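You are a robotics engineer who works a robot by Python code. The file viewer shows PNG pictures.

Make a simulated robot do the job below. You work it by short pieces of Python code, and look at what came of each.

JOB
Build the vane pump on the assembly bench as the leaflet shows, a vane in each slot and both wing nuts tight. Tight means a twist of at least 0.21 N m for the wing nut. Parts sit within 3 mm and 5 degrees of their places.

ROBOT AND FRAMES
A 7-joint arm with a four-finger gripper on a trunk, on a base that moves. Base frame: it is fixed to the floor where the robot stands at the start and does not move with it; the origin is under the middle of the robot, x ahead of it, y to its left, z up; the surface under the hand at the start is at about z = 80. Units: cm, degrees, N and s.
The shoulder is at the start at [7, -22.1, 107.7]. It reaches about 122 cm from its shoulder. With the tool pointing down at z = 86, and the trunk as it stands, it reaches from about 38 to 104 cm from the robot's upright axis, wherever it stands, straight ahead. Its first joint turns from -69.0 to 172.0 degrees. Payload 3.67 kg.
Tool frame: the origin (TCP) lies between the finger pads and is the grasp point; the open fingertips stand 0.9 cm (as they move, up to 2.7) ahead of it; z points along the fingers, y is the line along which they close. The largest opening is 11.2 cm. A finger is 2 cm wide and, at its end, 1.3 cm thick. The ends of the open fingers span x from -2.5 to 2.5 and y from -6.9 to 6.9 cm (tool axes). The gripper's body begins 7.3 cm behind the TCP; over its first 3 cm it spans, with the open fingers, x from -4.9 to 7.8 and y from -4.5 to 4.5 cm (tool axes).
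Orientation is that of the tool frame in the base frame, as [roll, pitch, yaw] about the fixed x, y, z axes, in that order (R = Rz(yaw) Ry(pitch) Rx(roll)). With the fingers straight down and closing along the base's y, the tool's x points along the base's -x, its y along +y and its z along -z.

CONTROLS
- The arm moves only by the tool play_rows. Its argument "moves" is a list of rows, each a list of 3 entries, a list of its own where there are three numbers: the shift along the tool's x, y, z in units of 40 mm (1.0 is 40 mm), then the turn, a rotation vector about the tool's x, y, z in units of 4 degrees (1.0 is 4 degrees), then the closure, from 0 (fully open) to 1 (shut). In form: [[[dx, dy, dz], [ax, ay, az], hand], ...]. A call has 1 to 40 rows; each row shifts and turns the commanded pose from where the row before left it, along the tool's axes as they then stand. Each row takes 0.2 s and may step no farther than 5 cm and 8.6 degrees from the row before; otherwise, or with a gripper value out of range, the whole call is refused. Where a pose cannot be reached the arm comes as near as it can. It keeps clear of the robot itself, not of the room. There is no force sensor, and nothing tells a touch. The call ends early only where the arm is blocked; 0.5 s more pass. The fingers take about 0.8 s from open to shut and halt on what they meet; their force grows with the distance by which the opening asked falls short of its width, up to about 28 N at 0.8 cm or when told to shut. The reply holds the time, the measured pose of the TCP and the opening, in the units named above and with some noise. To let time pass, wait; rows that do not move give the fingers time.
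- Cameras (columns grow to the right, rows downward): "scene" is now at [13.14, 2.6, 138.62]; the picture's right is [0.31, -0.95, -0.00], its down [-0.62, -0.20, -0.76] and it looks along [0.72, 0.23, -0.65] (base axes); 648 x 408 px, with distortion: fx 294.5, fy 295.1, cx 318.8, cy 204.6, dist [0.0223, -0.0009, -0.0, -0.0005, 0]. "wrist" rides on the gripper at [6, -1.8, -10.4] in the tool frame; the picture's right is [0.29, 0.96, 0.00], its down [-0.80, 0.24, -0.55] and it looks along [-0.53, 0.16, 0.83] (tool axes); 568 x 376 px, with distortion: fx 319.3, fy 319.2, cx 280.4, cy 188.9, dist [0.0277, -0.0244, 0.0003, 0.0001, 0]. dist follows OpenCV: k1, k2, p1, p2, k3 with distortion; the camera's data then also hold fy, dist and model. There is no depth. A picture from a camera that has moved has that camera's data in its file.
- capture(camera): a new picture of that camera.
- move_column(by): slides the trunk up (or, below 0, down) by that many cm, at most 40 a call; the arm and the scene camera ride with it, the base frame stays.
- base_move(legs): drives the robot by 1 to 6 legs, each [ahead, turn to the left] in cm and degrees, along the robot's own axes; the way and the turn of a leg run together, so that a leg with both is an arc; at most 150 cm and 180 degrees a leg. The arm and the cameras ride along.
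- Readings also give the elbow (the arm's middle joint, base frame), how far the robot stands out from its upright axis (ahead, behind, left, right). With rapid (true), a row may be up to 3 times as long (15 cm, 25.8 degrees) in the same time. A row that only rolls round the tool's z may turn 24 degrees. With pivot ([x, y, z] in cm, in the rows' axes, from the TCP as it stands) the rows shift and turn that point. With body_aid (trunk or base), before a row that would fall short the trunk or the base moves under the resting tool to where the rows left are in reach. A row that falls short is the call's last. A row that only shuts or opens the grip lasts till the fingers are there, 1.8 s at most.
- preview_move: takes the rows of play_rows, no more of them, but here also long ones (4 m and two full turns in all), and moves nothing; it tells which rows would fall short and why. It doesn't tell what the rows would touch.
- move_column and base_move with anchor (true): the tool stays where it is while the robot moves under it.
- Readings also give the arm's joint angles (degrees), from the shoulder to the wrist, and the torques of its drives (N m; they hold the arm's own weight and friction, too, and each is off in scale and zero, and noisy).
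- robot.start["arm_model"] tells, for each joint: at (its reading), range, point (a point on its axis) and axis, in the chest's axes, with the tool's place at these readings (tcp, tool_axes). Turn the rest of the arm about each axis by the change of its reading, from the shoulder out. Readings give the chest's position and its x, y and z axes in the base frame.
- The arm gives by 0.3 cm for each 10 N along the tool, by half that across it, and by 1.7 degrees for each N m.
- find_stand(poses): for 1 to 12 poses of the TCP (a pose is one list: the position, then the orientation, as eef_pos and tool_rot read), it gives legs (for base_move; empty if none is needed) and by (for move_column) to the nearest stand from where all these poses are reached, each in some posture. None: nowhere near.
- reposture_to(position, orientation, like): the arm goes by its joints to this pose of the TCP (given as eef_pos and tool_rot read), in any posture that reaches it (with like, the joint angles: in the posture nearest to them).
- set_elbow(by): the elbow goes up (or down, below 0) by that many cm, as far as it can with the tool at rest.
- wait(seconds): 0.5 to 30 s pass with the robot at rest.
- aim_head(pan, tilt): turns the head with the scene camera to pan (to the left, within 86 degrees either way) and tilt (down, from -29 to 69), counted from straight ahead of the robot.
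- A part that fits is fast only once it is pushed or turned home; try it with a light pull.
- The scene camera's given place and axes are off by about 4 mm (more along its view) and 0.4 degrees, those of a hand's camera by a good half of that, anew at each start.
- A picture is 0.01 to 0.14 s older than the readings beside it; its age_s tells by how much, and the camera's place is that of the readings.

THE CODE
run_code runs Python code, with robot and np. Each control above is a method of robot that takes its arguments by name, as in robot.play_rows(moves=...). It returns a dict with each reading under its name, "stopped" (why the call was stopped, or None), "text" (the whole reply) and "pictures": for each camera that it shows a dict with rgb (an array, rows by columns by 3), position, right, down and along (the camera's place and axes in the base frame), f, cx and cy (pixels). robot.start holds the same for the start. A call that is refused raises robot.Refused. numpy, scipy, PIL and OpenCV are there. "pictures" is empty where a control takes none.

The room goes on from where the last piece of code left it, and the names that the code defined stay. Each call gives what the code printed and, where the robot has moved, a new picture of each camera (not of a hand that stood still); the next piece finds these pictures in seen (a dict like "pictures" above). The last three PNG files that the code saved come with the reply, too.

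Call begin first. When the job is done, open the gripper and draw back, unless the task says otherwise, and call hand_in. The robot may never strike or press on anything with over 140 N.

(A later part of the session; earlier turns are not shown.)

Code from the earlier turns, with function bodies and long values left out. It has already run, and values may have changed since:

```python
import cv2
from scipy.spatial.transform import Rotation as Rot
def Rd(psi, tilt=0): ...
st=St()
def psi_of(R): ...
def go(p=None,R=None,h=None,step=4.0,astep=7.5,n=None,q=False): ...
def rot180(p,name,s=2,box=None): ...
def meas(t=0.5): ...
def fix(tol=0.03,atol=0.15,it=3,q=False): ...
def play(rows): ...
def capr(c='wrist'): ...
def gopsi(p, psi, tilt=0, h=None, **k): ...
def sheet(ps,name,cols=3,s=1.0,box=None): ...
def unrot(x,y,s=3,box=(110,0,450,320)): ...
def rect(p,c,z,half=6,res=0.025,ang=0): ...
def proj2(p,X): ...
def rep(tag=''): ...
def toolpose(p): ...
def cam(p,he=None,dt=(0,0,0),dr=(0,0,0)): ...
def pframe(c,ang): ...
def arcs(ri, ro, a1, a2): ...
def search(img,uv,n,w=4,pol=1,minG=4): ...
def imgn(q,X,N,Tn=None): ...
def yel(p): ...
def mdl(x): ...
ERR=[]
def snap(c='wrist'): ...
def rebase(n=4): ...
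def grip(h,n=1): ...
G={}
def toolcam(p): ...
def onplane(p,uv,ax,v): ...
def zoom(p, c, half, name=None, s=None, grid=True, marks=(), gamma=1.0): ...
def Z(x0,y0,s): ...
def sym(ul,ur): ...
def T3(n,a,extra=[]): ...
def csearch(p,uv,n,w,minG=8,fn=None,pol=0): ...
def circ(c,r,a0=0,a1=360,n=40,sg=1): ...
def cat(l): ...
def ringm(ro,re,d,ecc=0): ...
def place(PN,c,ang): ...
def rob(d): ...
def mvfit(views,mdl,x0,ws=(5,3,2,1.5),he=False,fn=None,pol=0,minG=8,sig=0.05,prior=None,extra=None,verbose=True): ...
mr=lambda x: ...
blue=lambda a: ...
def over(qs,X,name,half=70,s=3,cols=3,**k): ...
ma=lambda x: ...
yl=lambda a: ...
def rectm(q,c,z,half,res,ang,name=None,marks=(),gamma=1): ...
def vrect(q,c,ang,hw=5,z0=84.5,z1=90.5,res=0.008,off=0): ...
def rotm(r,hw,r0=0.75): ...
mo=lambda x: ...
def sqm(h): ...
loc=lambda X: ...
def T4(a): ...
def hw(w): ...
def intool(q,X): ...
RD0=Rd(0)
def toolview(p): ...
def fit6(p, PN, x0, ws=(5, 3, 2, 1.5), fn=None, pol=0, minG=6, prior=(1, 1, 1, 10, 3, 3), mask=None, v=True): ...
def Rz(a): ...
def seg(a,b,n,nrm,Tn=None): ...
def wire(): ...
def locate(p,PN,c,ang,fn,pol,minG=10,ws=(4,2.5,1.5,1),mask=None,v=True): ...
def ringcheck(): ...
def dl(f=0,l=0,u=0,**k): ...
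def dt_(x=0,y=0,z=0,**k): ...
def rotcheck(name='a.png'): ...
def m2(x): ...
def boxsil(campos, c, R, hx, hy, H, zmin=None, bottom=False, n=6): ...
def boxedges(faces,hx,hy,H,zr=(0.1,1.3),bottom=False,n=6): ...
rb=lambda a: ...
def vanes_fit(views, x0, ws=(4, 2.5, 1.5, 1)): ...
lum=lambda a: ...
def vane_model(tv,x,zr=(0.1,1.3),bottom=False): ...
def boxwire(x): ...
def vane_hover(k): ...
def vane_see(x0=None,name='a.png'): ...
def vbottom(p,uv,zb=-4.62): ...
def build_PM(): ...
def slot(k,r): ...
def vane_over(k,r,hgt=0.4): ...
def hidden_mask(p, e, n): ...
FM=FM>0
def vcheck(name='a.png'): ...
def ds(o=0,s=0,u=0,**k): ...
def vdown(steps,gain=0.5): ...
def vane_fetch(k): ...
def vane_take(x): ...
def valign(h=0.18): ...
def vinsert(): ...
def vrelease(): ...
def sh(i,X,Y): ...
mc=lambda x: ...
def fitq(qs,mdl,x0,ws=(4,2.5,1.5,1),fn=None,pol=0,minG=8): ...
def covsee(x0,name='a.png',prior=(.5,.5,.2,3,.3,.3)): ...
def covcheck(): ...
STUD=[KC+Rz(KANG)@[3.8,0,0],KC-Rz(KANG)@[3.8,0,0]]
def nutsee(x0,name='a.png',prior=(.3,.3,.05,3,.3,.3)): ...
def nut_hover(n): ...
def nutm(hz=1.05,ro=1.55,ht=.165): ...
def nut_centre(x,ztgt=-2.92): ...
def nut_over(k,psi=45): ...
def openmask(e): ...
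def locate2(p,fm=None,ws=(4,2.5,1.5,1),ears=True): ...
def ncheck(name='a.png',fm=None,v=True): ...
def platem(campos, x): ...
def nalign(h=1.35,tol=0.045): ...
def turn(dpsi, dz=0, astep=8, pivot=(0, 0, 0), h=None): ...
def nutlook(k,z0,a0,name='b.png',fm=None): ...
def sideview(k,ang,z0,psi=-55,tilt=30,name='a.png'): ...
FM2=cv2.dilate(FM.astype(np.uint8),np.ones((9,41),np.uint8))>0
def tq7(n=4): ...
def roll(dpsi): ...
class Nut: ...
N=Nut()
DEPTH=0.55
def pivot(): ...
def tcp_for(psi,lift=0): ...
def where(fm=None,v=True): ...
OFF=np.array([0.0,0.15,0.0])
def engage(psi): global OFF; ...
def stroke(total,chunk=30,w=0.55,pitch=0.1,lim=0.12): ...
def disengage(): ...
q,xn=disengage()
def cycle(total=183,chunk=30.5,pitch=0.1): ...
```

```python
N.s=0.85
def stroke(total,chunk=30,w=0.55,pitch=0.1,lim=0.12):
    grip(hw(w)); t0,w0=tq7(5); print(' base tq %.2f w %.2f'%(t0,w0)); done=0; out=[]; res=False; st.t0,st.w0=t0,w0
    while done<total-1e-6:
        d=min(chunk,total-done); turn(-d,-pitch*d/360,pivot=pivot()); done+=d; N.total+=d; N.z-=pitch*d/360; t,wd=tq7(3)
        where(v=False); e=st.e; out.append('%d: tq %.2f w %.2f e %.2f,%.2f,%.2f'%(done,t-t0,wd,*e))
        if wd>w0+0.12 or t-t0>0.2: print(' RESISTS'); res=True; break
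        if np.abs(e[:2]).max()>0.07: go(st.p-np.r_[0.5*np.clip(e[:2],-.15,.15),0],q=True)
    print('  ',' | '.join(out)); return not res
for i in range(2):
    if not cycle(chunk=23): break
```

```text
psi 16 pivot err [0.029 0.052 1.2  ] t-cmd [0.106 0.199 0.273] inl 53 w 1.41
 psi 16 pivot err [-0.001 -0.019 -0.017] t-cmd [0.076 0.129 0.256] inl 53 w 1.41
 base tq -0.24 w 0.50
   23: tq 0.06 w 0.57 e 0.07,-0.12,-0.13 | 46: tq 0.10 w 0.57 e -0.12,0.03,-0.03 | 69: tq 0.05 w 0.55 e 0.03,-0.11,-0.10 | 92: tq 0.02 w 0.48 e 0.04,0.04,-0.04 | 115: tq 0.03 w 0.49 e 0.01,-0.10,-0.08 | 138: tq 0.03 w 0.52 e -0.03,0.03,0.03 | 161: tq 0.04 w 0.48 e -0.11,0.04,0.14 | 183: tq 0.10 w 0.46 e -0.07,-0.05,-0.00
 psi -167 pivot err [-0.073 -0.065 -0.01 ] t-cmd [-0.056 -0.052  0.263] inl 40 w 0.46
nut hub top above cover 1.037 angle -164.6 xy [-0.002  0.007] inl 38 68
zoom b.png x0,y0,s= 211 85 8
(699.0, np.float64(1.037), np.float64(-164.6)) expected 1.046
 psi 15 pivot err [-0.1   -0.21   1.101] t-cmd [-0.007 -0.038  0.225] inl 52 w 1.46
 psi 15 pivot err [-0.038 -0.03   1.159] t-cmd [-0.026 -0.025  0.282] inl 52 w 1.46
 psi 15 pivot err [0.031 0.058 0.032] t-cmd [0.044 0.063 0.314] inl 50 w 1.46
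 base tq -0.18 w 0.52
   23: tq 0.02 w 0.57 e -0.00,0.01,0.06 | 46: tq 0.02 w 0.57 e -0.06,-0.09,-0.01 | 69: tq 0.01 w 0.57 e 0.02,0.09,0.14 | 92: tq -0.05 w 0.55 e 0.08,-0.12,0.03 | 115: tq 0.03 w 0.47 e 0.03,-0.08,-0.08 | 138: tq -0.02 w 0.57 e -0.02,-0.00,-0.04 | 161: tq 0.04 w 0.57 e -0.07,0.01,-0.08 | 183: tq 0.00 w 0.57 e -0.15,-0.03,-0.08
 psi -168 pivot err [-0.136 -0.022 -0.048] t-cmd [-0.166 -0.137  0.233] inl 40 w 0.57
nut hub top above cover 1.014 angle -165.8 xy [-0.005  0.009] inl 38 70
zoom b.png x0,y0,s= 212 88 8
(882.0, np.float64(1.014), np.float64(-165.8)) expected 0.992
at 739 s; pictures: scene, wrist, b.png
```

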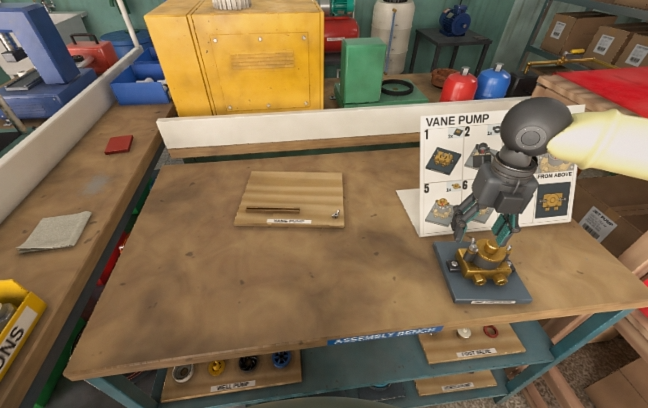

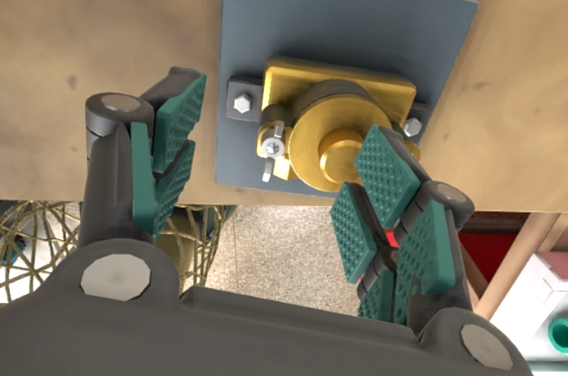

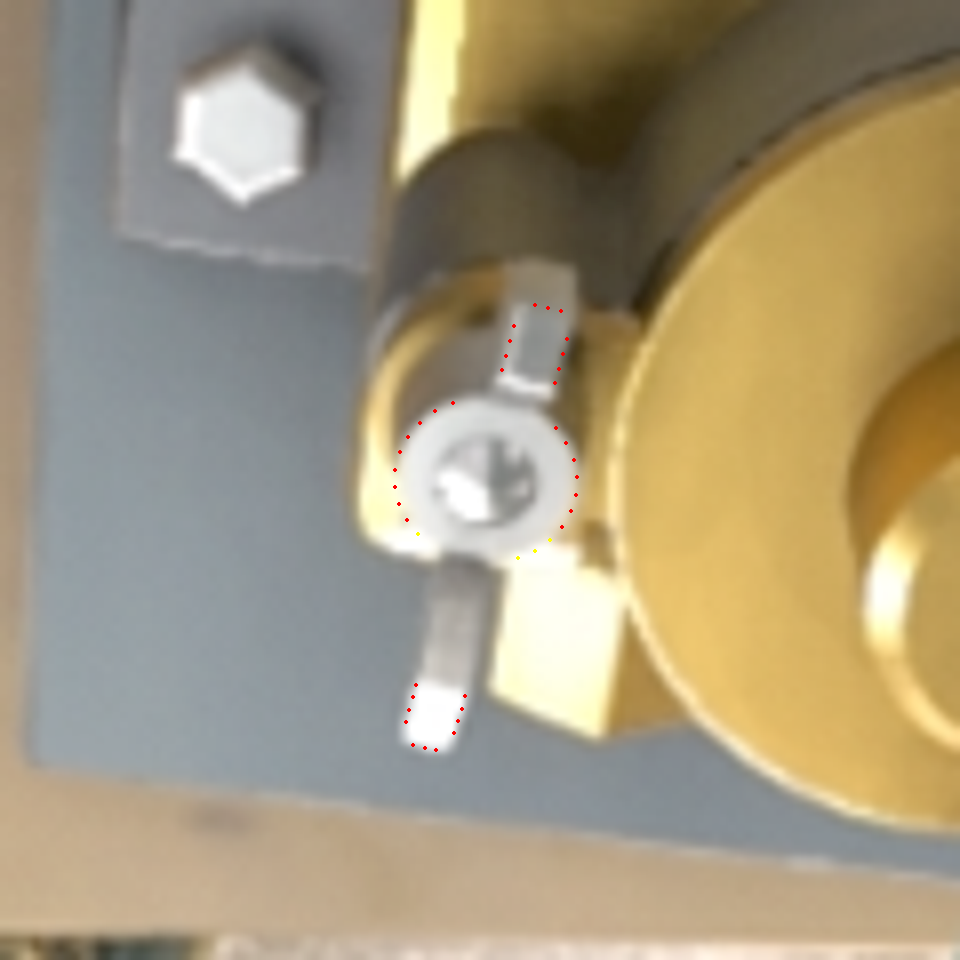

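```python
print(np.mean(ERR[-20:],0)); e=np.mean(ERR[-20:],0); st.R=Rot.from_rotvec(np.radians([e[3],e[4],0])).as_matrix()@st.R; go(R=Rd(st.psi),q=True)
for i in range(2):
    if not cycle(chunk=15.3): break
```

```text
[ 0.018 -0.057  0.271  0.099  0.145 -0.114]
 psi 14 pivot err [0.02  0.06  1.181] t-cmd [0.027 0.085 0.333] inl 53 w 1.54
 psi 14 pivot err [ 0.031  0.03  -0.052] t-cmd [0.038 0.055 0.282] inl 51 w 1.54
 base tq -0.16 w 0.64
   15: tq -0.03 w 0.64 e -0.01,0.02,-0.05 | 30: tq 0.01 w 0.65 e 0.01,0.02,0.07 | 45: tq -0.03 w 0.67 e -0.06,-0.03,0.00 | 61: tq -0.11 w 0.71 e -0.00,0.01,0.01 | 76: tq -0.15 w 0.55 e 0.03,-0.10,-0.04 | 91: tq 0.04 w 0.56 e 0.01,-0.07,0.00 | 107: tq -0.09 w 0.52 e 0.01,-0.05,0.00 | 122: tq -0.03 w 0.54 e 0.04,-0.12,0.01 | 137: tq -0.06 w 0.52 e -0.03,0.05,0.04 | 153: tq -0.05 w 0.52 e -0.11,0.07,0.16 | 168: tq -0.02 w 0.52 e -0.06,-0.05,-0.02 | 182: tq -0.04 w 0.52 e -0.16,-0.08,-0.01
 psi -168 pivot err [-0.055 -0.014  0.058] t-cmd [-0.14  -0.107  0.391] inl 40 w 0.58
nut hub top above cover 0.929 angle -165.2 xy [-0.006  0.011] inl 32 63
zoom b.png x0,y0,s= 214 86 8
(np.float64(1064.159904993921), np.float64(0.929), np.float64(-165.2)) expected 0.950
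 psi 15 pivot err [-0.136  0.009  1.326] t-cmd [-0.12   0.07   0.519] inl 47 w 1.54
 psi 15 pivot err [-0.094 -0.044  1.297] t-cmd [-0.186  0.024  0.49 ] inl 53 w 1.54
 psi 15 pivot err [-0.001  0.042  1.26 ] t-cmd [-0.169  0.075  0.453] inl 57 w 1.54
 psi 15 pivot err [-0.006  0.038  0.054] t-cmd [-0.174  0.07   0.507] inl 49 w 1.54
 base tq -0.17 w 0.65
   15: tq -0.15 w 0.71 e 0.04,0.05,0.07 | 30: tq 0.03 w 0.56 e -0.02,0.05,0.06 | 45: tq -0.00 w 0.55 e 0.06,-0.00,0.03 | 61: tq -0.05 w 0.55 e 0.05,0.06,0.07 | 76: tq -0.06 w 0.56 e 0.03,-0.04,0.10 | 91: tq -0.07 w 0.56 e 0.09,-0.12,0.08 | 107: tq -0.06 w 0.56 e 0.05,-0.14,0.01 | 122: tq 0.03 w 0.53 e -0.04,-0.12,0.04 | 137: tq 0.05 w 0.57 e -0.03,0.09,0.06 | 153: tq -0.03 w 0.55 e -0.06,0.16,0.15 | 168: tq -0.11 w 0.50 e -0.03,-0.03,-0.03 | 182: tq -0.08 w 0.53 e -0.06,-0.07,0.04
 psi -168 pivot err [-0.061 -0.066  0.046] t-cmd [-0.222 -0.112  0.499] inl 40 w 0.49
nut hub top above cover 0.886 angle -165.3 xy [-0.01   0.029] inl 38 63
zoom b.png x0,y0,s= 211 87 8
(np.float64(1246.9196542056093), np.float64(0.886), np.float64(-165.3)) expected 0.891
at 838 s; pictures: scene, wrist, b.png
```

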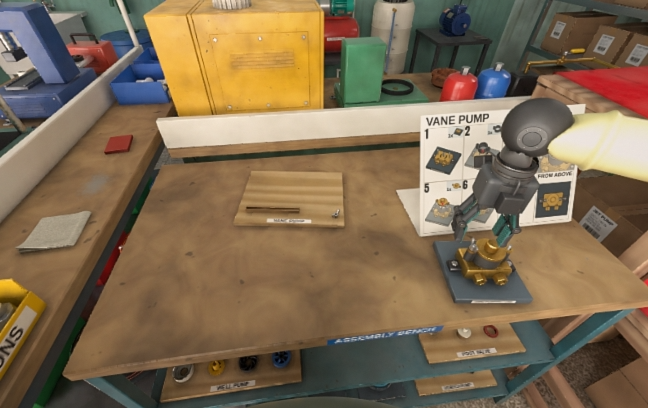

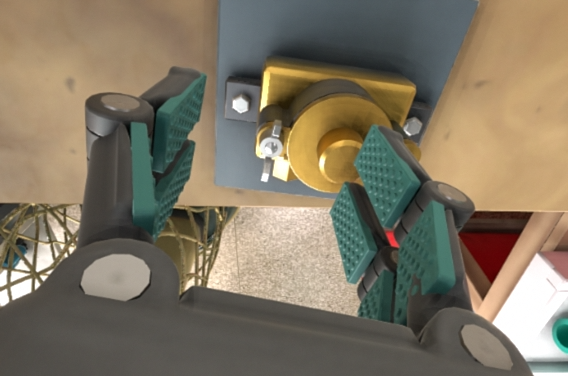

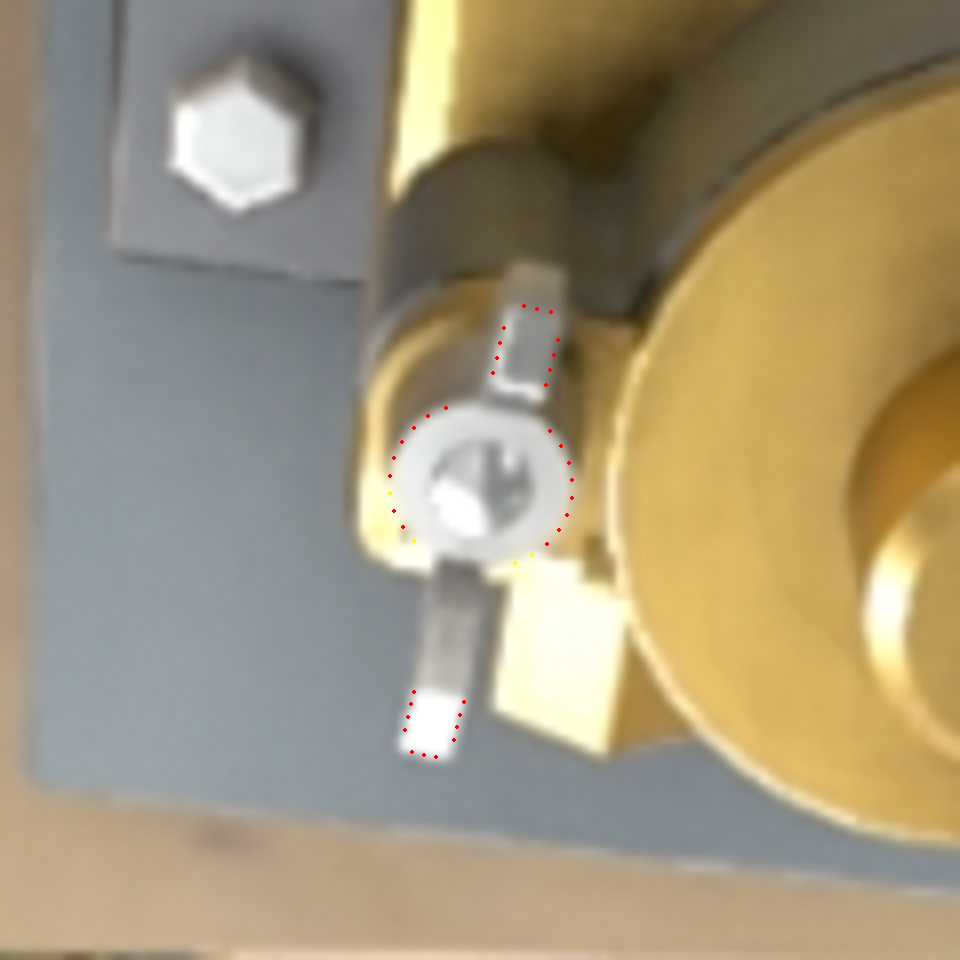

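```python
for i in range(2):
    if not cycle(chunk=10.2): break
```

```text
psi 15 pivot err [-0.01  -0.067  1.165] t-cmd [-0.155 -0.003  0.515] inl 51 w 1.53
 psi 15 pivot err [-0.069 -0.021 -0.022] t-cmd [-0.214  0.042  0.493] inl 47 w 1.53
 base tq -0.16 w 0.47
 RESISTS
   10: tq -0.21 w 0.47 e -0.04,0.02,0.04 | 20: tq -0.07 w 0.47 e 0.01,0.01,-0.03 | 30: tq -0.02 w 0.50 e -0.08,0.03,0.09 | 40: tq -0.07 w 0.50 e -0.04,0.01,0.04 | 51: tq -0.04 w 0.50 e 0.05,-0.05,0.03 | 61: tq -0.21 w 0.50 e -0.00,0.09,0.10 | 71: tq -0.02 w 0.30 e 0.05,-0.07,-0.10 | 81: tq 0.05 w 0.46 e 0.03,-0.07,-0.05 | 91: tq -0.12 w 0.33 e 0.05,-0.06,-0.09 | 102: tq -0.05 w 0.48 e 0.12,-0.02,-0.05 | 112: tq -0.06 w 0.48 e -0.01,-0.03,-0.08 | 122: tq -0.15 w 0.48 e 0.03,-0.03,-0.09 | 132: tq 0.04 w 0.54 e -0.00,-0.03,-0.09 | 142: tq 0.07 w 0.62 e -0.02,0.06,-0.04
 psi -128 pivot err [-0.019  0.061 -0.05 ] t-cmd [-0.11   0.102  0.466] inl 24 w 0.6
at 889 s; pictures: scene, wrist
```

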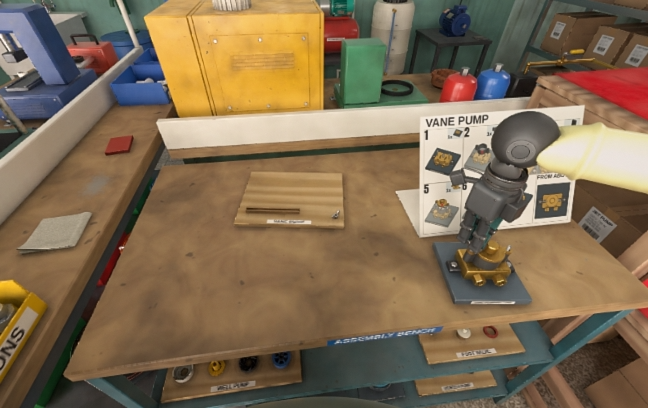

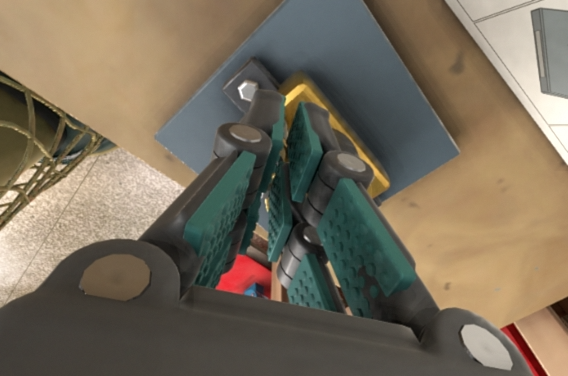

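```python
def padgap(p):
    a=p['rgb'].astype(float); t=np.clip(((a[...,1]-a[...,0])/(a[...,1]+10)-0.12)/0.15,0,1)
    yy,xx=np.mgrid[:376,:568]; mid=293-(yy-99)*0.17
    band=(yy>=106)&(yy<=122)&(abs(xx-mid)<32); L=t*(band&(xx<mid-1)); Rr=t*(band&(xx>mid-1))
    return (L*xx).sum()/L.sum(),(Rr*xx).sum()/Rr.sum()
for h in (1.0,0.85): print(h,padgap(G[h]))
def probe(n=8):
    t,w=tq7(n); q=where(v=False); g=padgap(q)
    print('psi %.1f tq %.3f w %.2f pads %.2f %.2f gap %.2f'%(st.psi,t,w,*g,g[1]-g[0]),'e',st.e.round(2),'dpsi %.2f'%((psi_of(q['tR'])-st.psi+180)%360-180)); return t,g[1]-g[0],q
t,g0,q=probe()
for i in range(4):
    turn(-5,0,pivot=pivot()); N.total+=5; t,g,q=probe()
    if t>0.1 or g>g0+4: break
zoom(q,(290,115),45,'a.png',10,gamma=.7);
```

```text
1.0 (np.float64(289.5025805778), np.float64(294.1759425219253))
0.85 (np.float64(263.9195115814626), np.float64(314.1008446740445))
psi -128.1 tq -0.050 w 0.54 pads 282.08 300.71 gap 18.63 e [-0.03  0.06 -0.06] dpsi 0.06
psi -133.1 tq -0.053 w 0.61 pads 281.31 301.27 gap 19.96 e [ 0.01  0.03 -0.11] dpsi -0.34
psi -138.1 tq -0.068 w 0.62 pads 281.21 301.35 gap 20.15 e [-0.08  0.16  0.05] dpsi -0.04
psi -143.1 tq -0.071 w 0.64 pads 281.09 301.39 gap 20.30 e [-0.03  0.12 -0.01] dpsi -0.04
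psi -148.1 tq -0.076 w 0.64 pads 281.00 301.52 gap 20.52 e [-0.01  0.08 -0.07] dpsi -0.14
zoom a.png x0,y0,s= 245 70 10
at 915 s; pictures: scene, wrist, a.png
```

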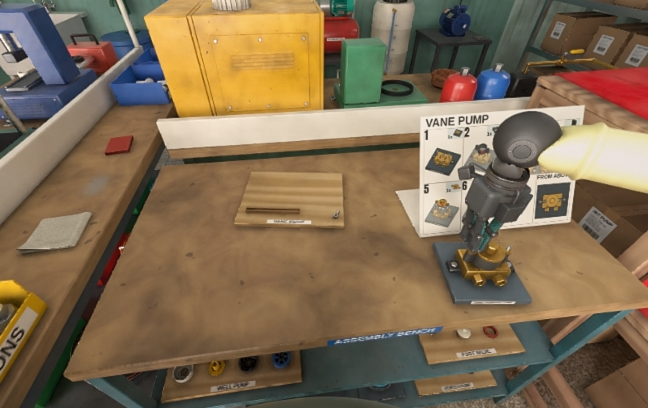

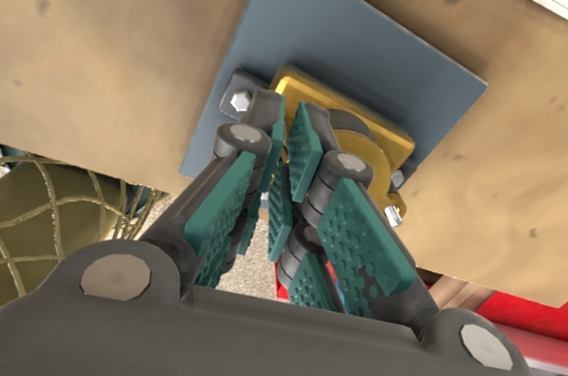

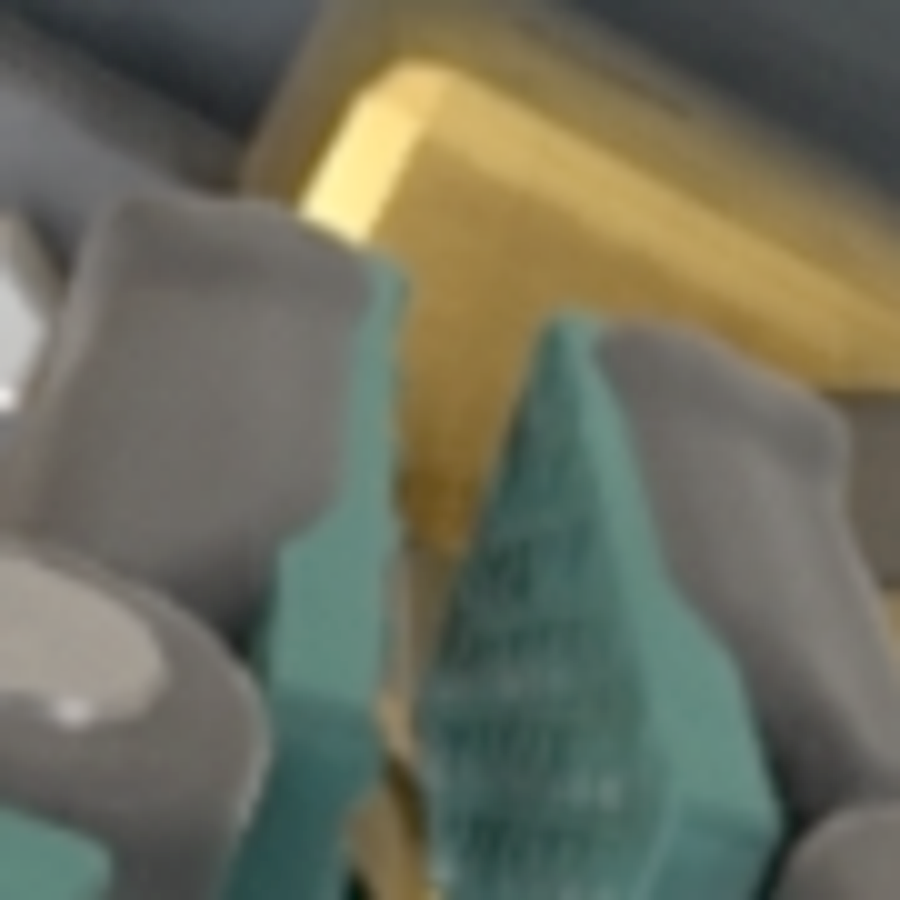

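```python
for i in range(8):
    turn(-5,0,pivot=pivot()); N.total+=5; t,g,q=probe()
    if t>0.16 or g>g0+12: break
    if np.abs(st.e[:2]).max()>0.09: go(st.p-np.r_[0.5*np.clip(st.e[:2],-.15,.15),0],q=True)
zoom(q,(290,115),45,'a.png',10,gamma=.7);
```

```text
psi -153.1 tq -0.031 w 0.66 pads 281.01 301.55 gap 20.53 e [ 0.02  0.03 -0.12] dpsi 0.06
psi -158.1 tq -0.051 w 0.68 pads 280.85 301.65 gap 20.80 e [-0.04 -0.   -0.15] dpsi -0.14
psi -163.1 tq -0.133 w 0.68 pads 280.87 301.51 gap 20.64 e [-0.08 -0.02 -0.13] dpsi 0.06
psi -168.1 tq -0.100 w 0.70 pads 280.75 301.68 gap 20.93 e [-0.09 -0.03 -0.14] dpsi -0.04
psi -173.1 tq -0.004 w 0.72 pads 280.94 301.68 gap 20.74 e [-0.08 -0.02 -0.13] dpsi 0.16
psi -178.1 tq -0.050 w 0.72 pads 280.76 301.87 gap 21.11 e [-0.06  0.   -0.12] dpsi 0.16
psi -183.1 tq 0.013 w 0.74 pads 280.54 301.83 gap 21.29 e [-0.05  0.03 -0.09] dpsi 0.16
psi -188.1 tq -0.023 w 0.75 pads 280.25 302.19 gap 21.94 e [-0.03 -0.   -0.06] dpsi -0.04
zoom a.png x0,y0,s= 245 70 10
at 956 s; pictures: scene, wrist, a.png
```

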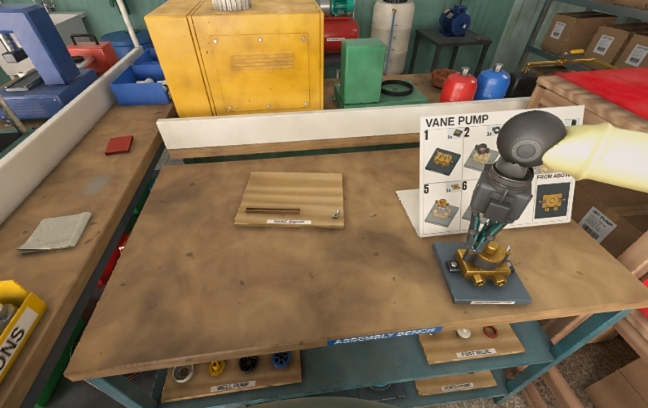

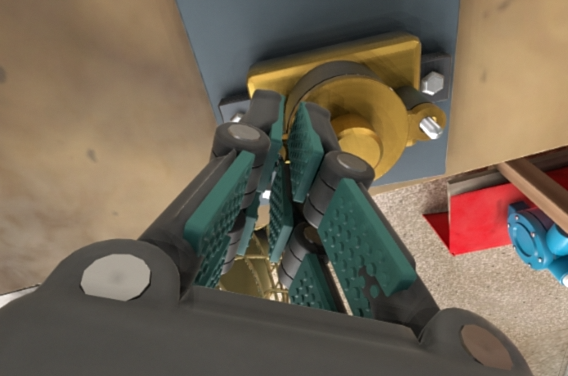

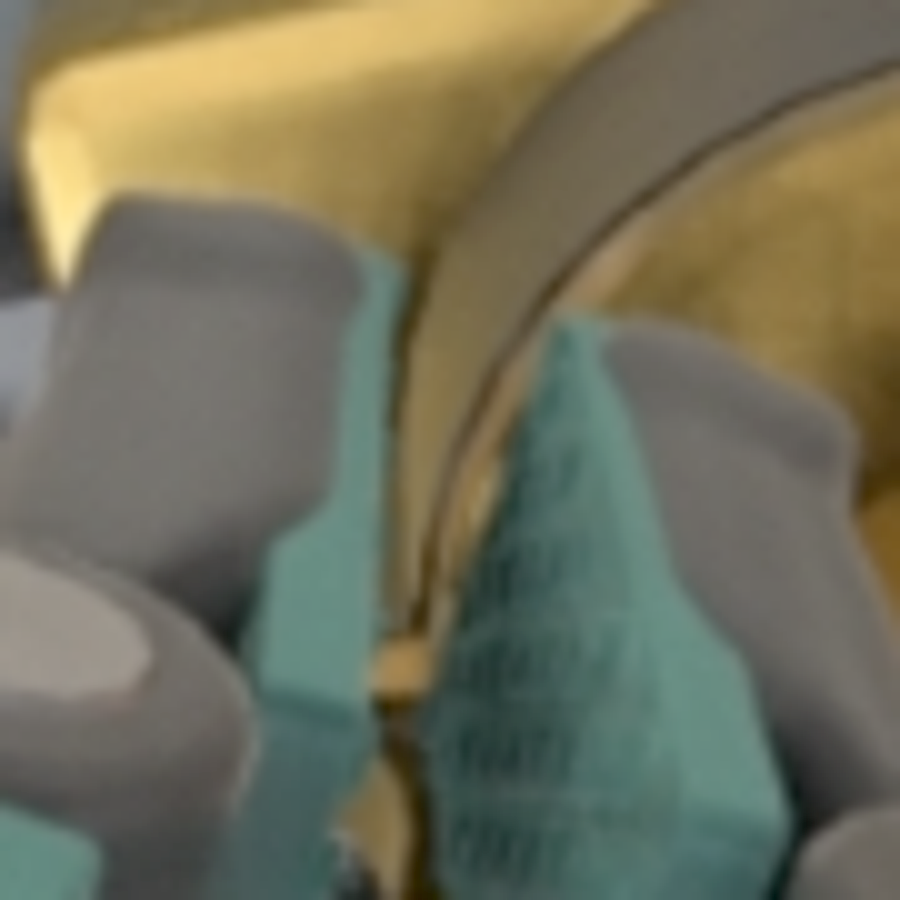

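```python
print('loaded',tq7(16))
grip(hw(1.3)); print('free',tq7(16))
q,xn=disengage(); print(N.log)
```

```text
loaded (np.float64(-0.061875000000000006), np.float64(0.615))
free (np.float64(-0.245625), np.float64(1.27))
nut hub top above cover 0.861 angle -183.2 xy [-0.001  0.037] inl 40 78
zoom b.png x0,y0,s= 214 87 8
[(150, np.float64(1.185), np.float64(-162.1)), (333.0, np.float64(1.152), np.float64(-161.1)), (516.0, np.float64(1.086), np.float64(-163.9)), (699.0, np.float64(1.037), np.float64(-164.6)), (882.0, np.float64(1.014), np.float64(-165.8)), (np.float64(1064.159904993921), np.float64(0.929), np.float64(-165.2)), (np.float64(1246.9196542056093), np.float64(0.886), np.float64(-165.3)), (np.float64(1449.71965420561), np.float64(0.861), np.float64(-183.2))]
at 975 s; pictures: scene, wrist, b.png
```

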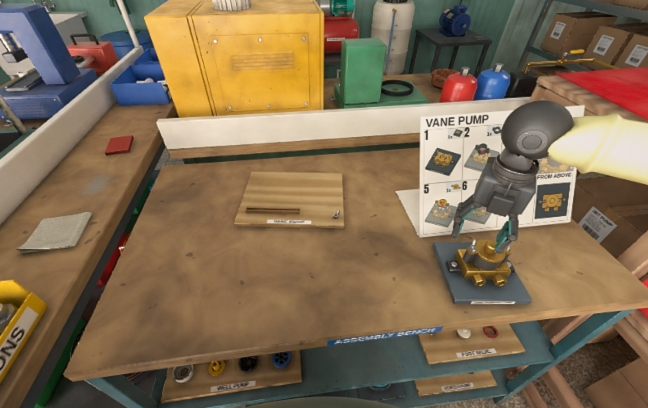

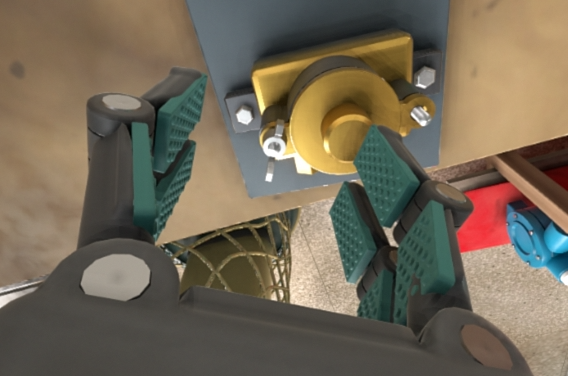

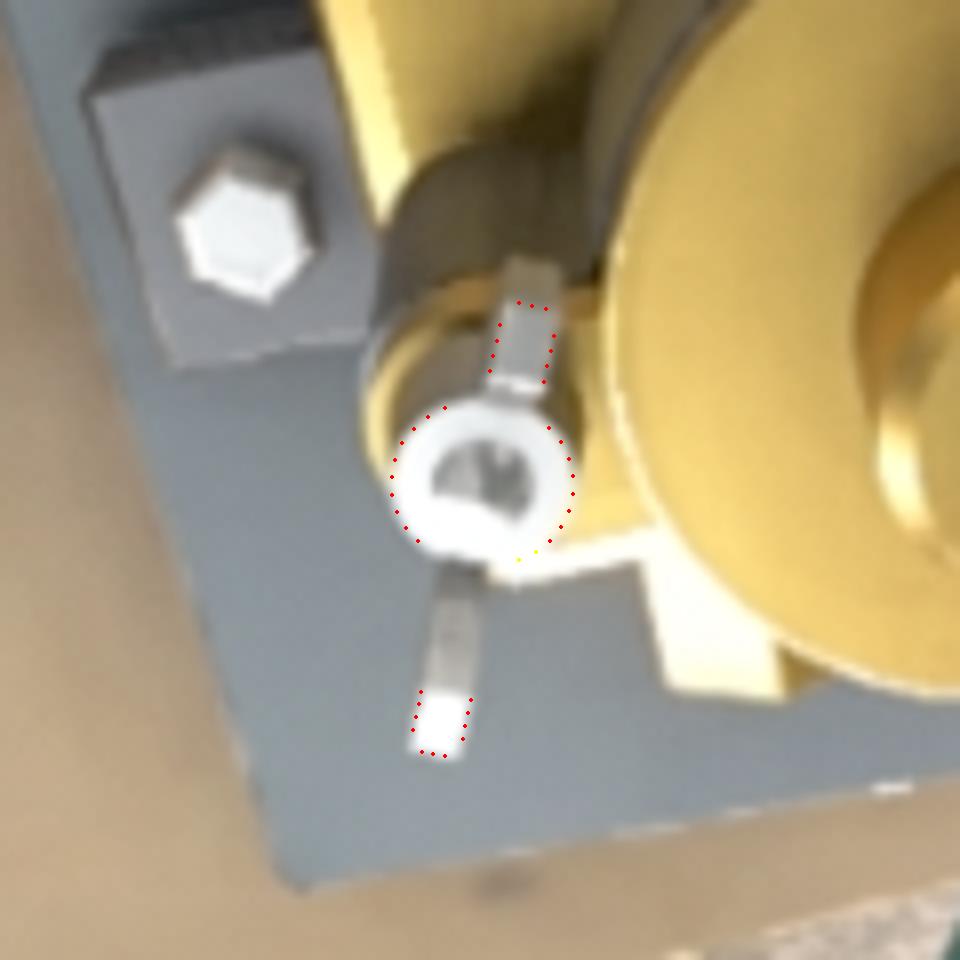

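```python
N.z=0.85
engage(N.ang+180); tf,_=tq7(12); print('free',tf); grip(hw(0.55)); t,g0,q=probe()
def tighten(nmax,step=10,goal=0.36,base=-0.23):
    hist=[]
    for i in range(nmax):
        turn(-step,0,pivot=pivot()); N.total+=step; t,g,q=probe(10); hist.append(t-base)
        if (len(hist)>1 and np.mean(hist[-2:])>goal) or hist[-1]>goal+0.08 or g>g0+14: break
        if np.abs(st.e[:2]).max()>0.1: go(st.p-np.r_[0.5*np.clip(st.e[:2],-.15,.15),0],q=True)
    print(np.round(hist,2)); return q
q=tighten(9,8)
```

```text
psi -3 pivot err [0.091 0.174 1.187] t-cmd [-0.058  0.206  0.57 ] inl 42 w 1.47
 psi -3 pivot err [-0.035  0.076  1.292] t-cmd [-0.111  0.246  0.675] inl 39 w 1.47
 psi -3 pivot err [-0.016  0.094 -0.159] t-cmd [-0.092  0.266  0.516] inl 37 w 1.47
free -0.22833333333333336
psi -3.2 tq -0.191 w 0.57 pads 281.11 301.13 gap 20.02 e [ 0.04  0.08 -0.16] dpsi -0.30
psi -11.2 tq -0.119 w 0.73 pads 279.41 302.32 gap 22.91 e [-0.08  0.1  -0.04] dpsi -0.10
psi -19.2 tq -0.037 w 0.35 pads 285.01 298.22 gap 13.20 e [-0.03  0.09 -0.06] dpsi 0.00
psi -27.2 tq -0.084 w 0.36 pads 284.93 298.27 gap 13.34 e [-0.03  0.07 -0.1 ] dpsi -0.10
psi -35.2 tq -0.056 w 0.36 pads 284.93 298.24 gap 13.31 e [ 0.    0.06 -0.1 ] dpsi 0.00
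psi -43.2 tq -0.057 w 0.39 pads 284.75 298.27 gap 13.53 e [ 0.02  0.09 -0.11] dpsi 0.00
psi -51.2 tq 0.023 w 0.41 pads 284.62 298.24 gap 13.63 e [ 0.    0.1  -0.08] dpsi 0.00
psi -59.2 tq 0.030 w 0.42 pads 284.47 298.30 gap 13.82 e [ 0.03  0.   -0.12] dpsi -0.10
psi -67.2 tq 0.146 w 0.47 pads 284.45 298.38 gap 13.92 e [ 0.08 -0.09 -0.15] dpsi 0.10
psi -75.2 tq 0.098 w 0.50 pads 284.10 298.66 gap 14.56 e [ 0.04 -0.13 -0.19] dpsi 0.00
[0.11 0.19 0.15 0.17 0.17 0.25 0.26 0.38 0.33]
at 1050 s; pictures: scene, wrist
```

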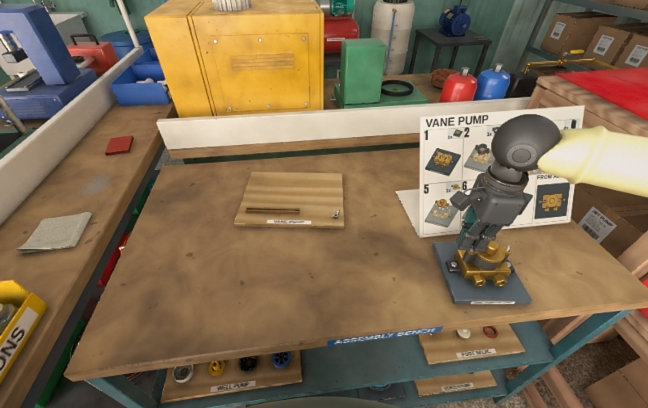

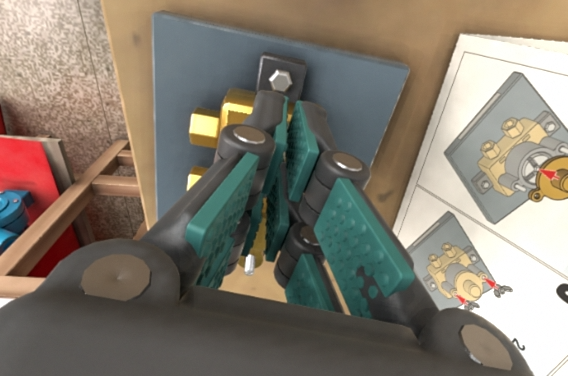

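```python
def tqall(n=20):
    v=[robot.wait(seconds=0.5) for i in range(n)]; st.r=v[-1]; return np.mean([r['joint torques'] for r in v],0)
AM=robot.start['arm_model']
def jac(r):
    ang=np.radians(np.array(r['joint angles'])-AM['at']); Rm=np.eye(3); tm=np.zeros(3); ax=[];pt=[]
    for a,u,c in zip(ang,AM['axis'],AM['point']):
        u=Rm@np.array(u); c=Rm@np.array(c)+tm; ax.append(u);pt.append(c); Rj=Rot.from_rotvec(u*a).as_matrix(); Rm=Rj@Rm; tm=Rj@(tm-c)+c
    Cx=np.array(r['chest axes']).T; cp=np.array(r['chest position'])
    return np.array(ax)@Cx.T,np.array(pt)@Cx.T+cp
def wrench(d,r,at):
    # force (N) and moment about the vertical (N m) that the hand puts on the nut
    ax,pt=jac(r); J=np.c_[np.cross(ax,(at-pt)/100),ax]; sg=np.array([.5,.5,.4,.4,.08,.08,.03])
    A=np.r_[J/sg[:,None],np.c_[np.zeros((2,3)),np.eye(2)/.08,np.zeros(2)]]; x=np.linalg.lstsq(A,np.r_[d/sg,0,0],rcond=None)[0]; return x
a=tqall(24); r0=st.r; grip(hw(1.3)); b=tqall(24); print(a-b, wrench(a-b,r0,STUD[0]+[0,0,1.4]))
q,xn=disengage(); print(N.log[-1])
```

```text
[-0.586 -0.311 -0.326  0.104  0.145 -0.476  0.115] [-0.085  1.99  -1.529 -0.002  0.009 -0.118]
nut hub top above cover 0.852 angle -74.6 xy [0.015 0.022] inl 34 88
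zoom b.png x0,y0,s= 211 87 8
(np.float64(1521.71965420561), np.float64(0.852), np.float64(-74.6))
at 1077 s; pictures: scene, wrist, b.png
```

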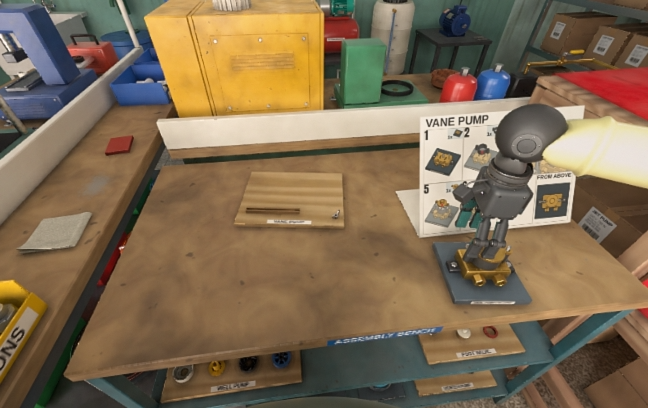

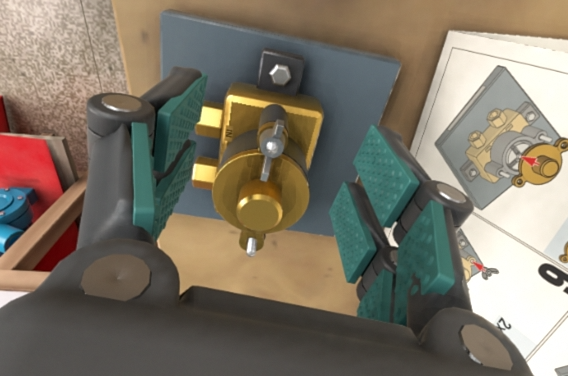

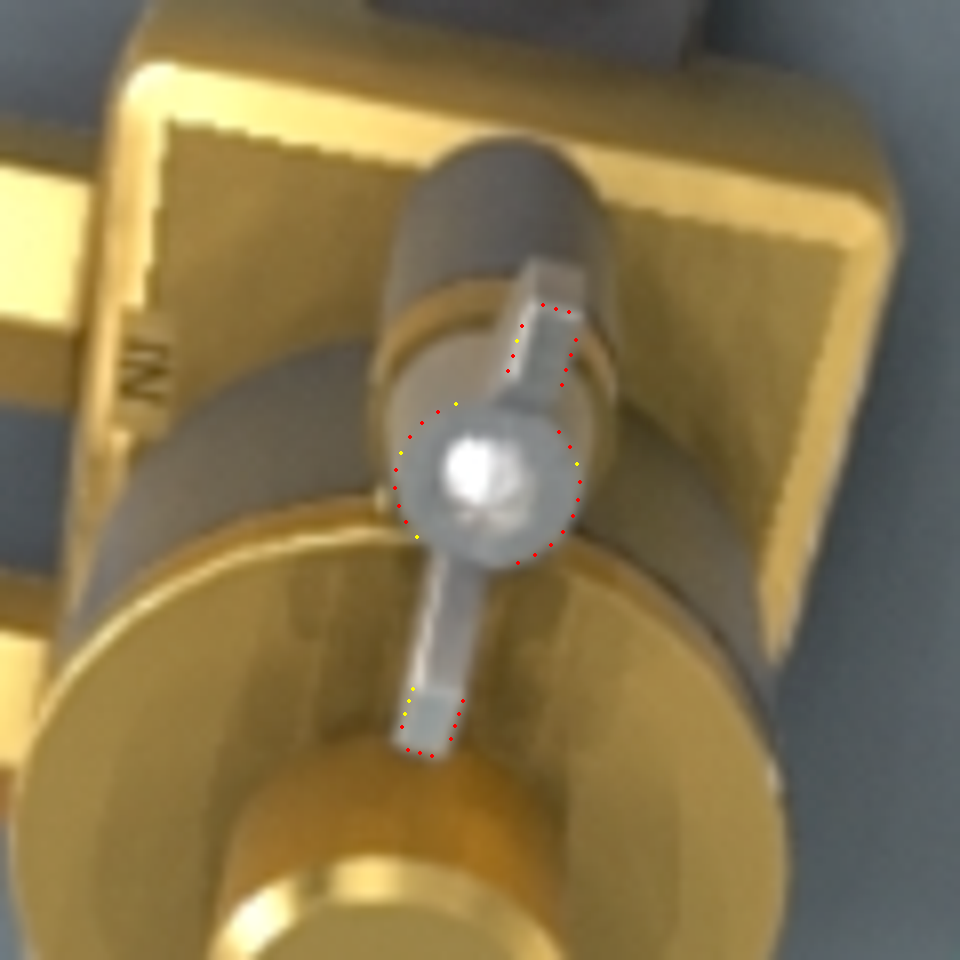

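```python
def loadtest(a,steps,w=0.72,stop=0.36,n=8):
    global DEPTH
    DEPTH=0.48
    engage(a); grip(hw(w)); base=tqall(20); p=snap(); g=padgap(p); g00=g[1]-g[0]; print('base',base,'gap',g00); r_=[]
    for d in steps:
        r=turn(-d,0,pivot=pivot(),astep=4); first=r['joint torques'][6]; p=capr(); g=padgap(p)
        v=[robot.wait(seconds=0.5) for i in range(n)]; st.r=v[-1]; tq=np.array([x['joint torques'] for x in v])-base; g2=padgap(capr())
        W=wrench(tq.mean(0),st.r,STUD[N.k]+[0,0,1.4]); r_.append(tq[:,6].mean())
        print('psi %.1f  j7 %.2f (first %.2f) about stud %.2f F'%(st.psi,tq[:,6].mean(),first-base[6],-W[5]),W[:3].round(1),'gap %.2f -> %.2f'%(g[1]-g[0]-g00,g2[1]-g2[0]-g00))
        if len(r_)>1 and np.mean(r_[-2:])>stop or r_[-1]>stop+.1: break
loadtest(-74.6,[5,1.5,1.5,1,1,1,1])
```

```text
psi -75 pivot err [ 0.045 -0.075  0.955] t-cmd [-0.061  0.107  0.456] inl 22 w 1.46
 psi -75 pivot err [ 0.041  0.024 -0.001] t-cmd [-0.066  0.206  0.455] inl 17 w 1.46
base [ 26.766 -19.039  16.543  -2.44   -0.064   0.408  -0.223] gap 24.51964239885234
psi -79.6  j7 -0.07 (first 0.09) about stud -0.07 F [ 0.3 -0.1 -0.3] gap 0.00 -> -0.02
psi -81.1  j7 -0.00 (first 0.09) about stud 0.00 F [ 0.5 -0.2 -0.5] gap -0.01 -> 0.05
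psi -82.6  j7 0.06 (first 0.12) about stud 0.06 F [ 0.3  0.5 -1.2] gap 0.85 -> 0.74
psi -83.6  j7 -0.00 (first -0.18) about stud 0.00 F [ 0.8 -1.  -0.9] gap 1.83 -> 1.71
psi -84.6  j7 0.14 (first 0.35) about stud 0.15 F [0.4 1.4 0.8] gap 2.85 -> 2.75
psi -85.6  j7 0.06 (first 0.16) about stud 0.06 F [-0.1  1.7  1.7] gap 3.52 -> 3.52
psi -86.6  j7 0.12 (first 0.34) about stud 0.13 F [ 0.9 -1.5 -0.4] gap 4.80 -> 4.43
at 1124 s; pictures: scene, wrist
```

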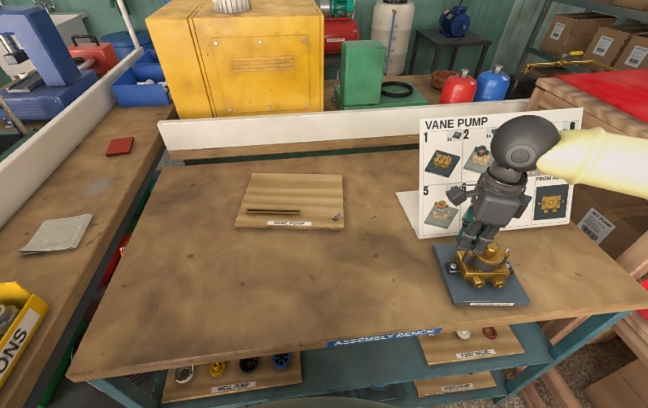

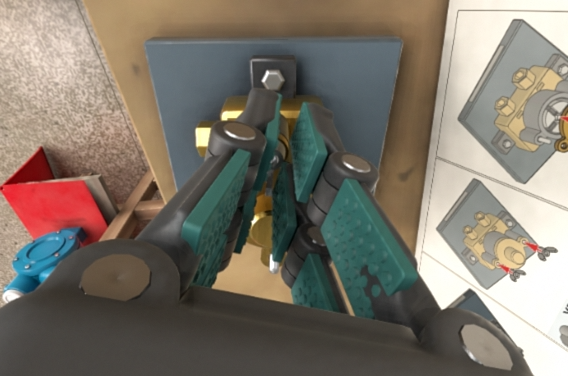

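```python
BASE=np.array([26.766,-19.039,16.543,-2.44,-0.064,0.408,-0.23]); G00=24.52
def loadmore(steps,stop=0.36,n=10):
    r_=[]
    for d in steps:
        r=turn(-d,0,pivot=pivot(),astep=4); first=r['joint torques'][6]; p=capr(); g=padgap(p)
        v=[robot.wait(seconds=0.5) for i in range(n)]; st.r=v[-1]; tq=np.array([x['joint torques'] for x in v])-BASE; g2=padgap(capr())
        W=wrench(tq.mean(0),st.r,STUD[N.k]+[0,0,1.4]); r_.append(tq[:,6].mean())
        print('psi %.1f  j7 %.2f (first %.2f) about stud %.2f F'%(st.psi,tq[:,6].mean(),first-BASE[6],-W[5]),W[:3].round(1),'gap %.2f -> %.2f'%(g[1]-g[0]-G00,g2[1]-g2[0]-G00),'w',st.r['width'])
        if len(r_)>1 and np.mean(r_[-2:])>stop or r_[-1]>stop+.1: break
loadmore([1.5]*6)
```

```text
psi -88.1  j7 0.19 (first 0.19) about stud 0.19 F [-0.2  1.4  1.4] gap 5.72 -> 4.77 w 0.97
psi -89.6  j7 0.24 (first 0.36) about stud 0.24 F [-0.   1.1 -1.4] gap 5.45 -> 3.84 w 0.94
psi -91.1  j7 0.18 (first 0.16) about stud 0.17 F [-0.3  1.6 -2. ] gap 4.92 -> 3.71 w 0.9
psi -92.6  j7 0.12 (first 0.24) about stud 0.13 F [ 0.9 -1.8  1.7] gap 4.83 -> 3.80 w 0.96
psi -94.1  j7 0.17 (first 0.15) about stud 0.18 F [ 0.6 -1.6  1.3] gap 5.48 -> 3.98 w 0.96
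psi -95.6  j7 0.26 (first 0.26) about stud 0.26 F [0.4 1.5 1.4] gap 5.32 -> 4.04 w 0.96
at 1158 s; pictures: scene, wrist
```

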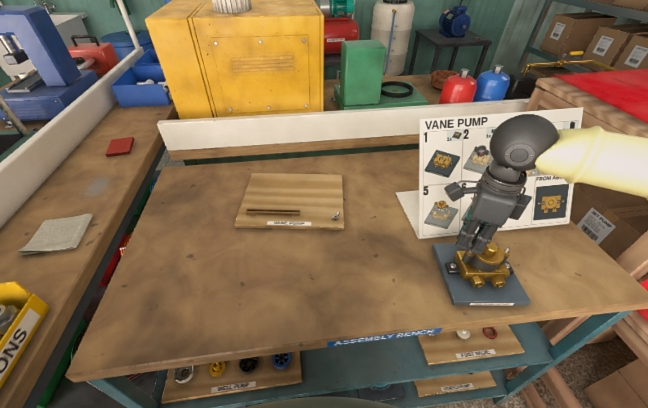

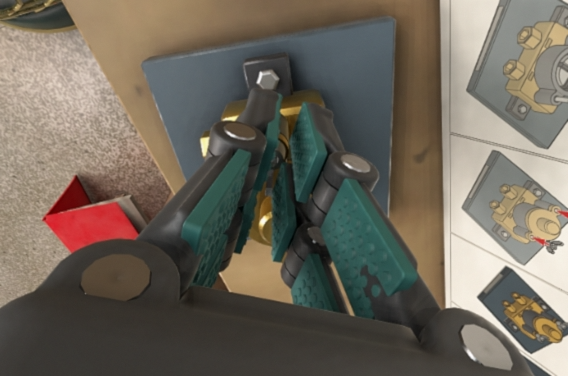

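```python
def clampturn(n,step=4,stop=0.42,m=4):
    r_=[]
    for i in range(n):
        r=turn(-step,0,pivot=pivot(),astep=4); N.total+=step; tq=[r['joint torques']]; p=capr(); g=padgap(p)
        for j in range(m): st.r=robot.wait(seconds=0.5); tq.append(st.r['joint torques'])
        tq=np.array(tq)-BASE; W=wrench(tq.mean(0),st.r,STUD[N.k]+[0,0,1.4]); where(v=False); r_.append(-W[5])
        print('psi %.1f  j7 %.2f (first %.2f) about stud %.2f F'%(st.psi,tq[:,6].mean(),tq[0,6],-W[5]),W[:3].round(1),'gap %.2f'%(g[1]-g[0]),'e',st.e.round(2))
        if len(r_)>1 and np.mean(r_[-2:])>stop or r_[-1]>stop+.15: break
where(); grip(1.0); p=snap(); print(padgap(p),tqall(6)-BASE)
clampturn(10)
```

```text
psi -96 pivot err [-0.009  0.012  0.079] t-cmd [-0.119  0.194  0.534] inl 18 w 0.91
(np.float64(284.9001898001123), np.float64(298.2163181426234)) [ 0.722  0.472  0.977 -0.097  0.062 -0.44   0.148]
psi -99.6  j7 0.22 (first 0.20) about stud 0.22 F [0.5 1.5 1.4] gap 13.31 e [ 0.01 -0.06  0.02]
psi -103.6  j7 0.33 (first 0.46) about stud 0.34 F [ 0.8 -1.6  2.3] gap 13.34 e [-0.03  0.02  0.05]
psi -107.6  j7 0.30 (first 0.57) about stud 0.33 F [ 2.8 -0.5 -1. ] gap 13.34 e [-0.02  0.1   0.05]
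psi -111.6  j7 0.22 (first 0.32) about stud 0.23 F [1.1 1.7 2. ] gap 13.26 e [-0.1   0.26  0.04]
psi -115.6  j7 0.22 (first 0.38) about stud 0.24 F [2.7 0.2 1.4] gap 13.25 e [ 0.03 -0.02  0.04]
psi -119.6  j7 0.28 (first 0.49) about stud 0.31 F [3.6 0.2 1.7] gap 13.20 e [0.01 0.01 0.02]
psi -123.6  j7 0.36 (first 0.49) about stud 0.37 F [-0.1 -1.8  0. ] gap 13.17 e [-0.02  0.04  0.08]
psi -127.6  j7 0.39 (first 0.63) about stud 0.41 F [3.  0.4 1.1] gap 13.28 e [-0.01  0.01  0.04]
psi -131.6  j7 0.43 (first 0.68) about stud 0.42 F [0.  1.  1.6] gap 13.29 e [-0.01  0.01  0.03]
psi -135.6  j7 0.76 (first 0.83) about stud 0.78 F [3.5 1.9 1.1] gap 13.52 e [-0.06  0.15  0.2 ]
at 1194 s; pictures: scene, wrist
```

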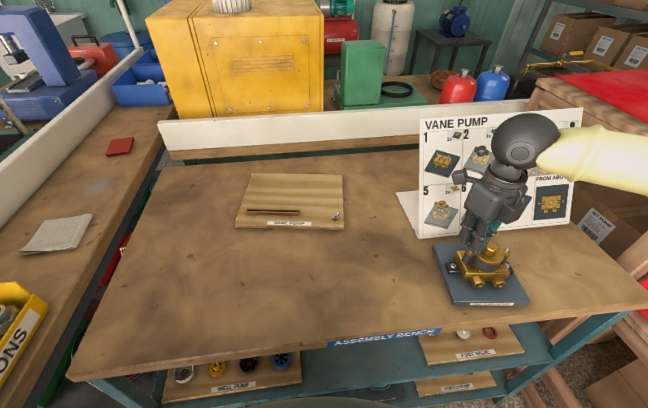

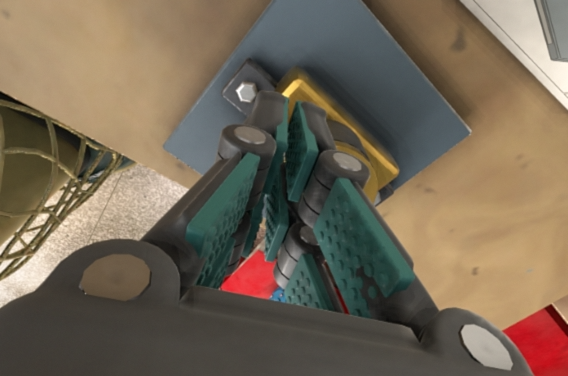

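```python
turn(1.0,0,pivot=pivot()); grip(hw(0.9)); print(tqall(6)-BASE)
q,xn=disengage(); print(N.log[-1], st.psi)
q=sideview(0,N.ang,0.85)
```

```text
[ 0.101  0.232 -0.095  0.223 -0.043 -0.03  -0.035]
nut hub top above cover 0.809 angle -133.3 xy [0.017 0.004] inl 38 76
zoom b.png x0,y0,s= 211 84 8
(np.float64(1561.71965420561), np.float64(0.809), np.float64(-133.3)) -134.6
[65.333  7.892 93.918] every row is in reach
hub top 0.858 angle -130.1 [0.025 0.025] 24 105 [-0.034  0.041  0.109]
zoom b.png x0,y0,s= 219 91 9
at 1207 s; pictures: scene, wrist, a.png, b.png
```

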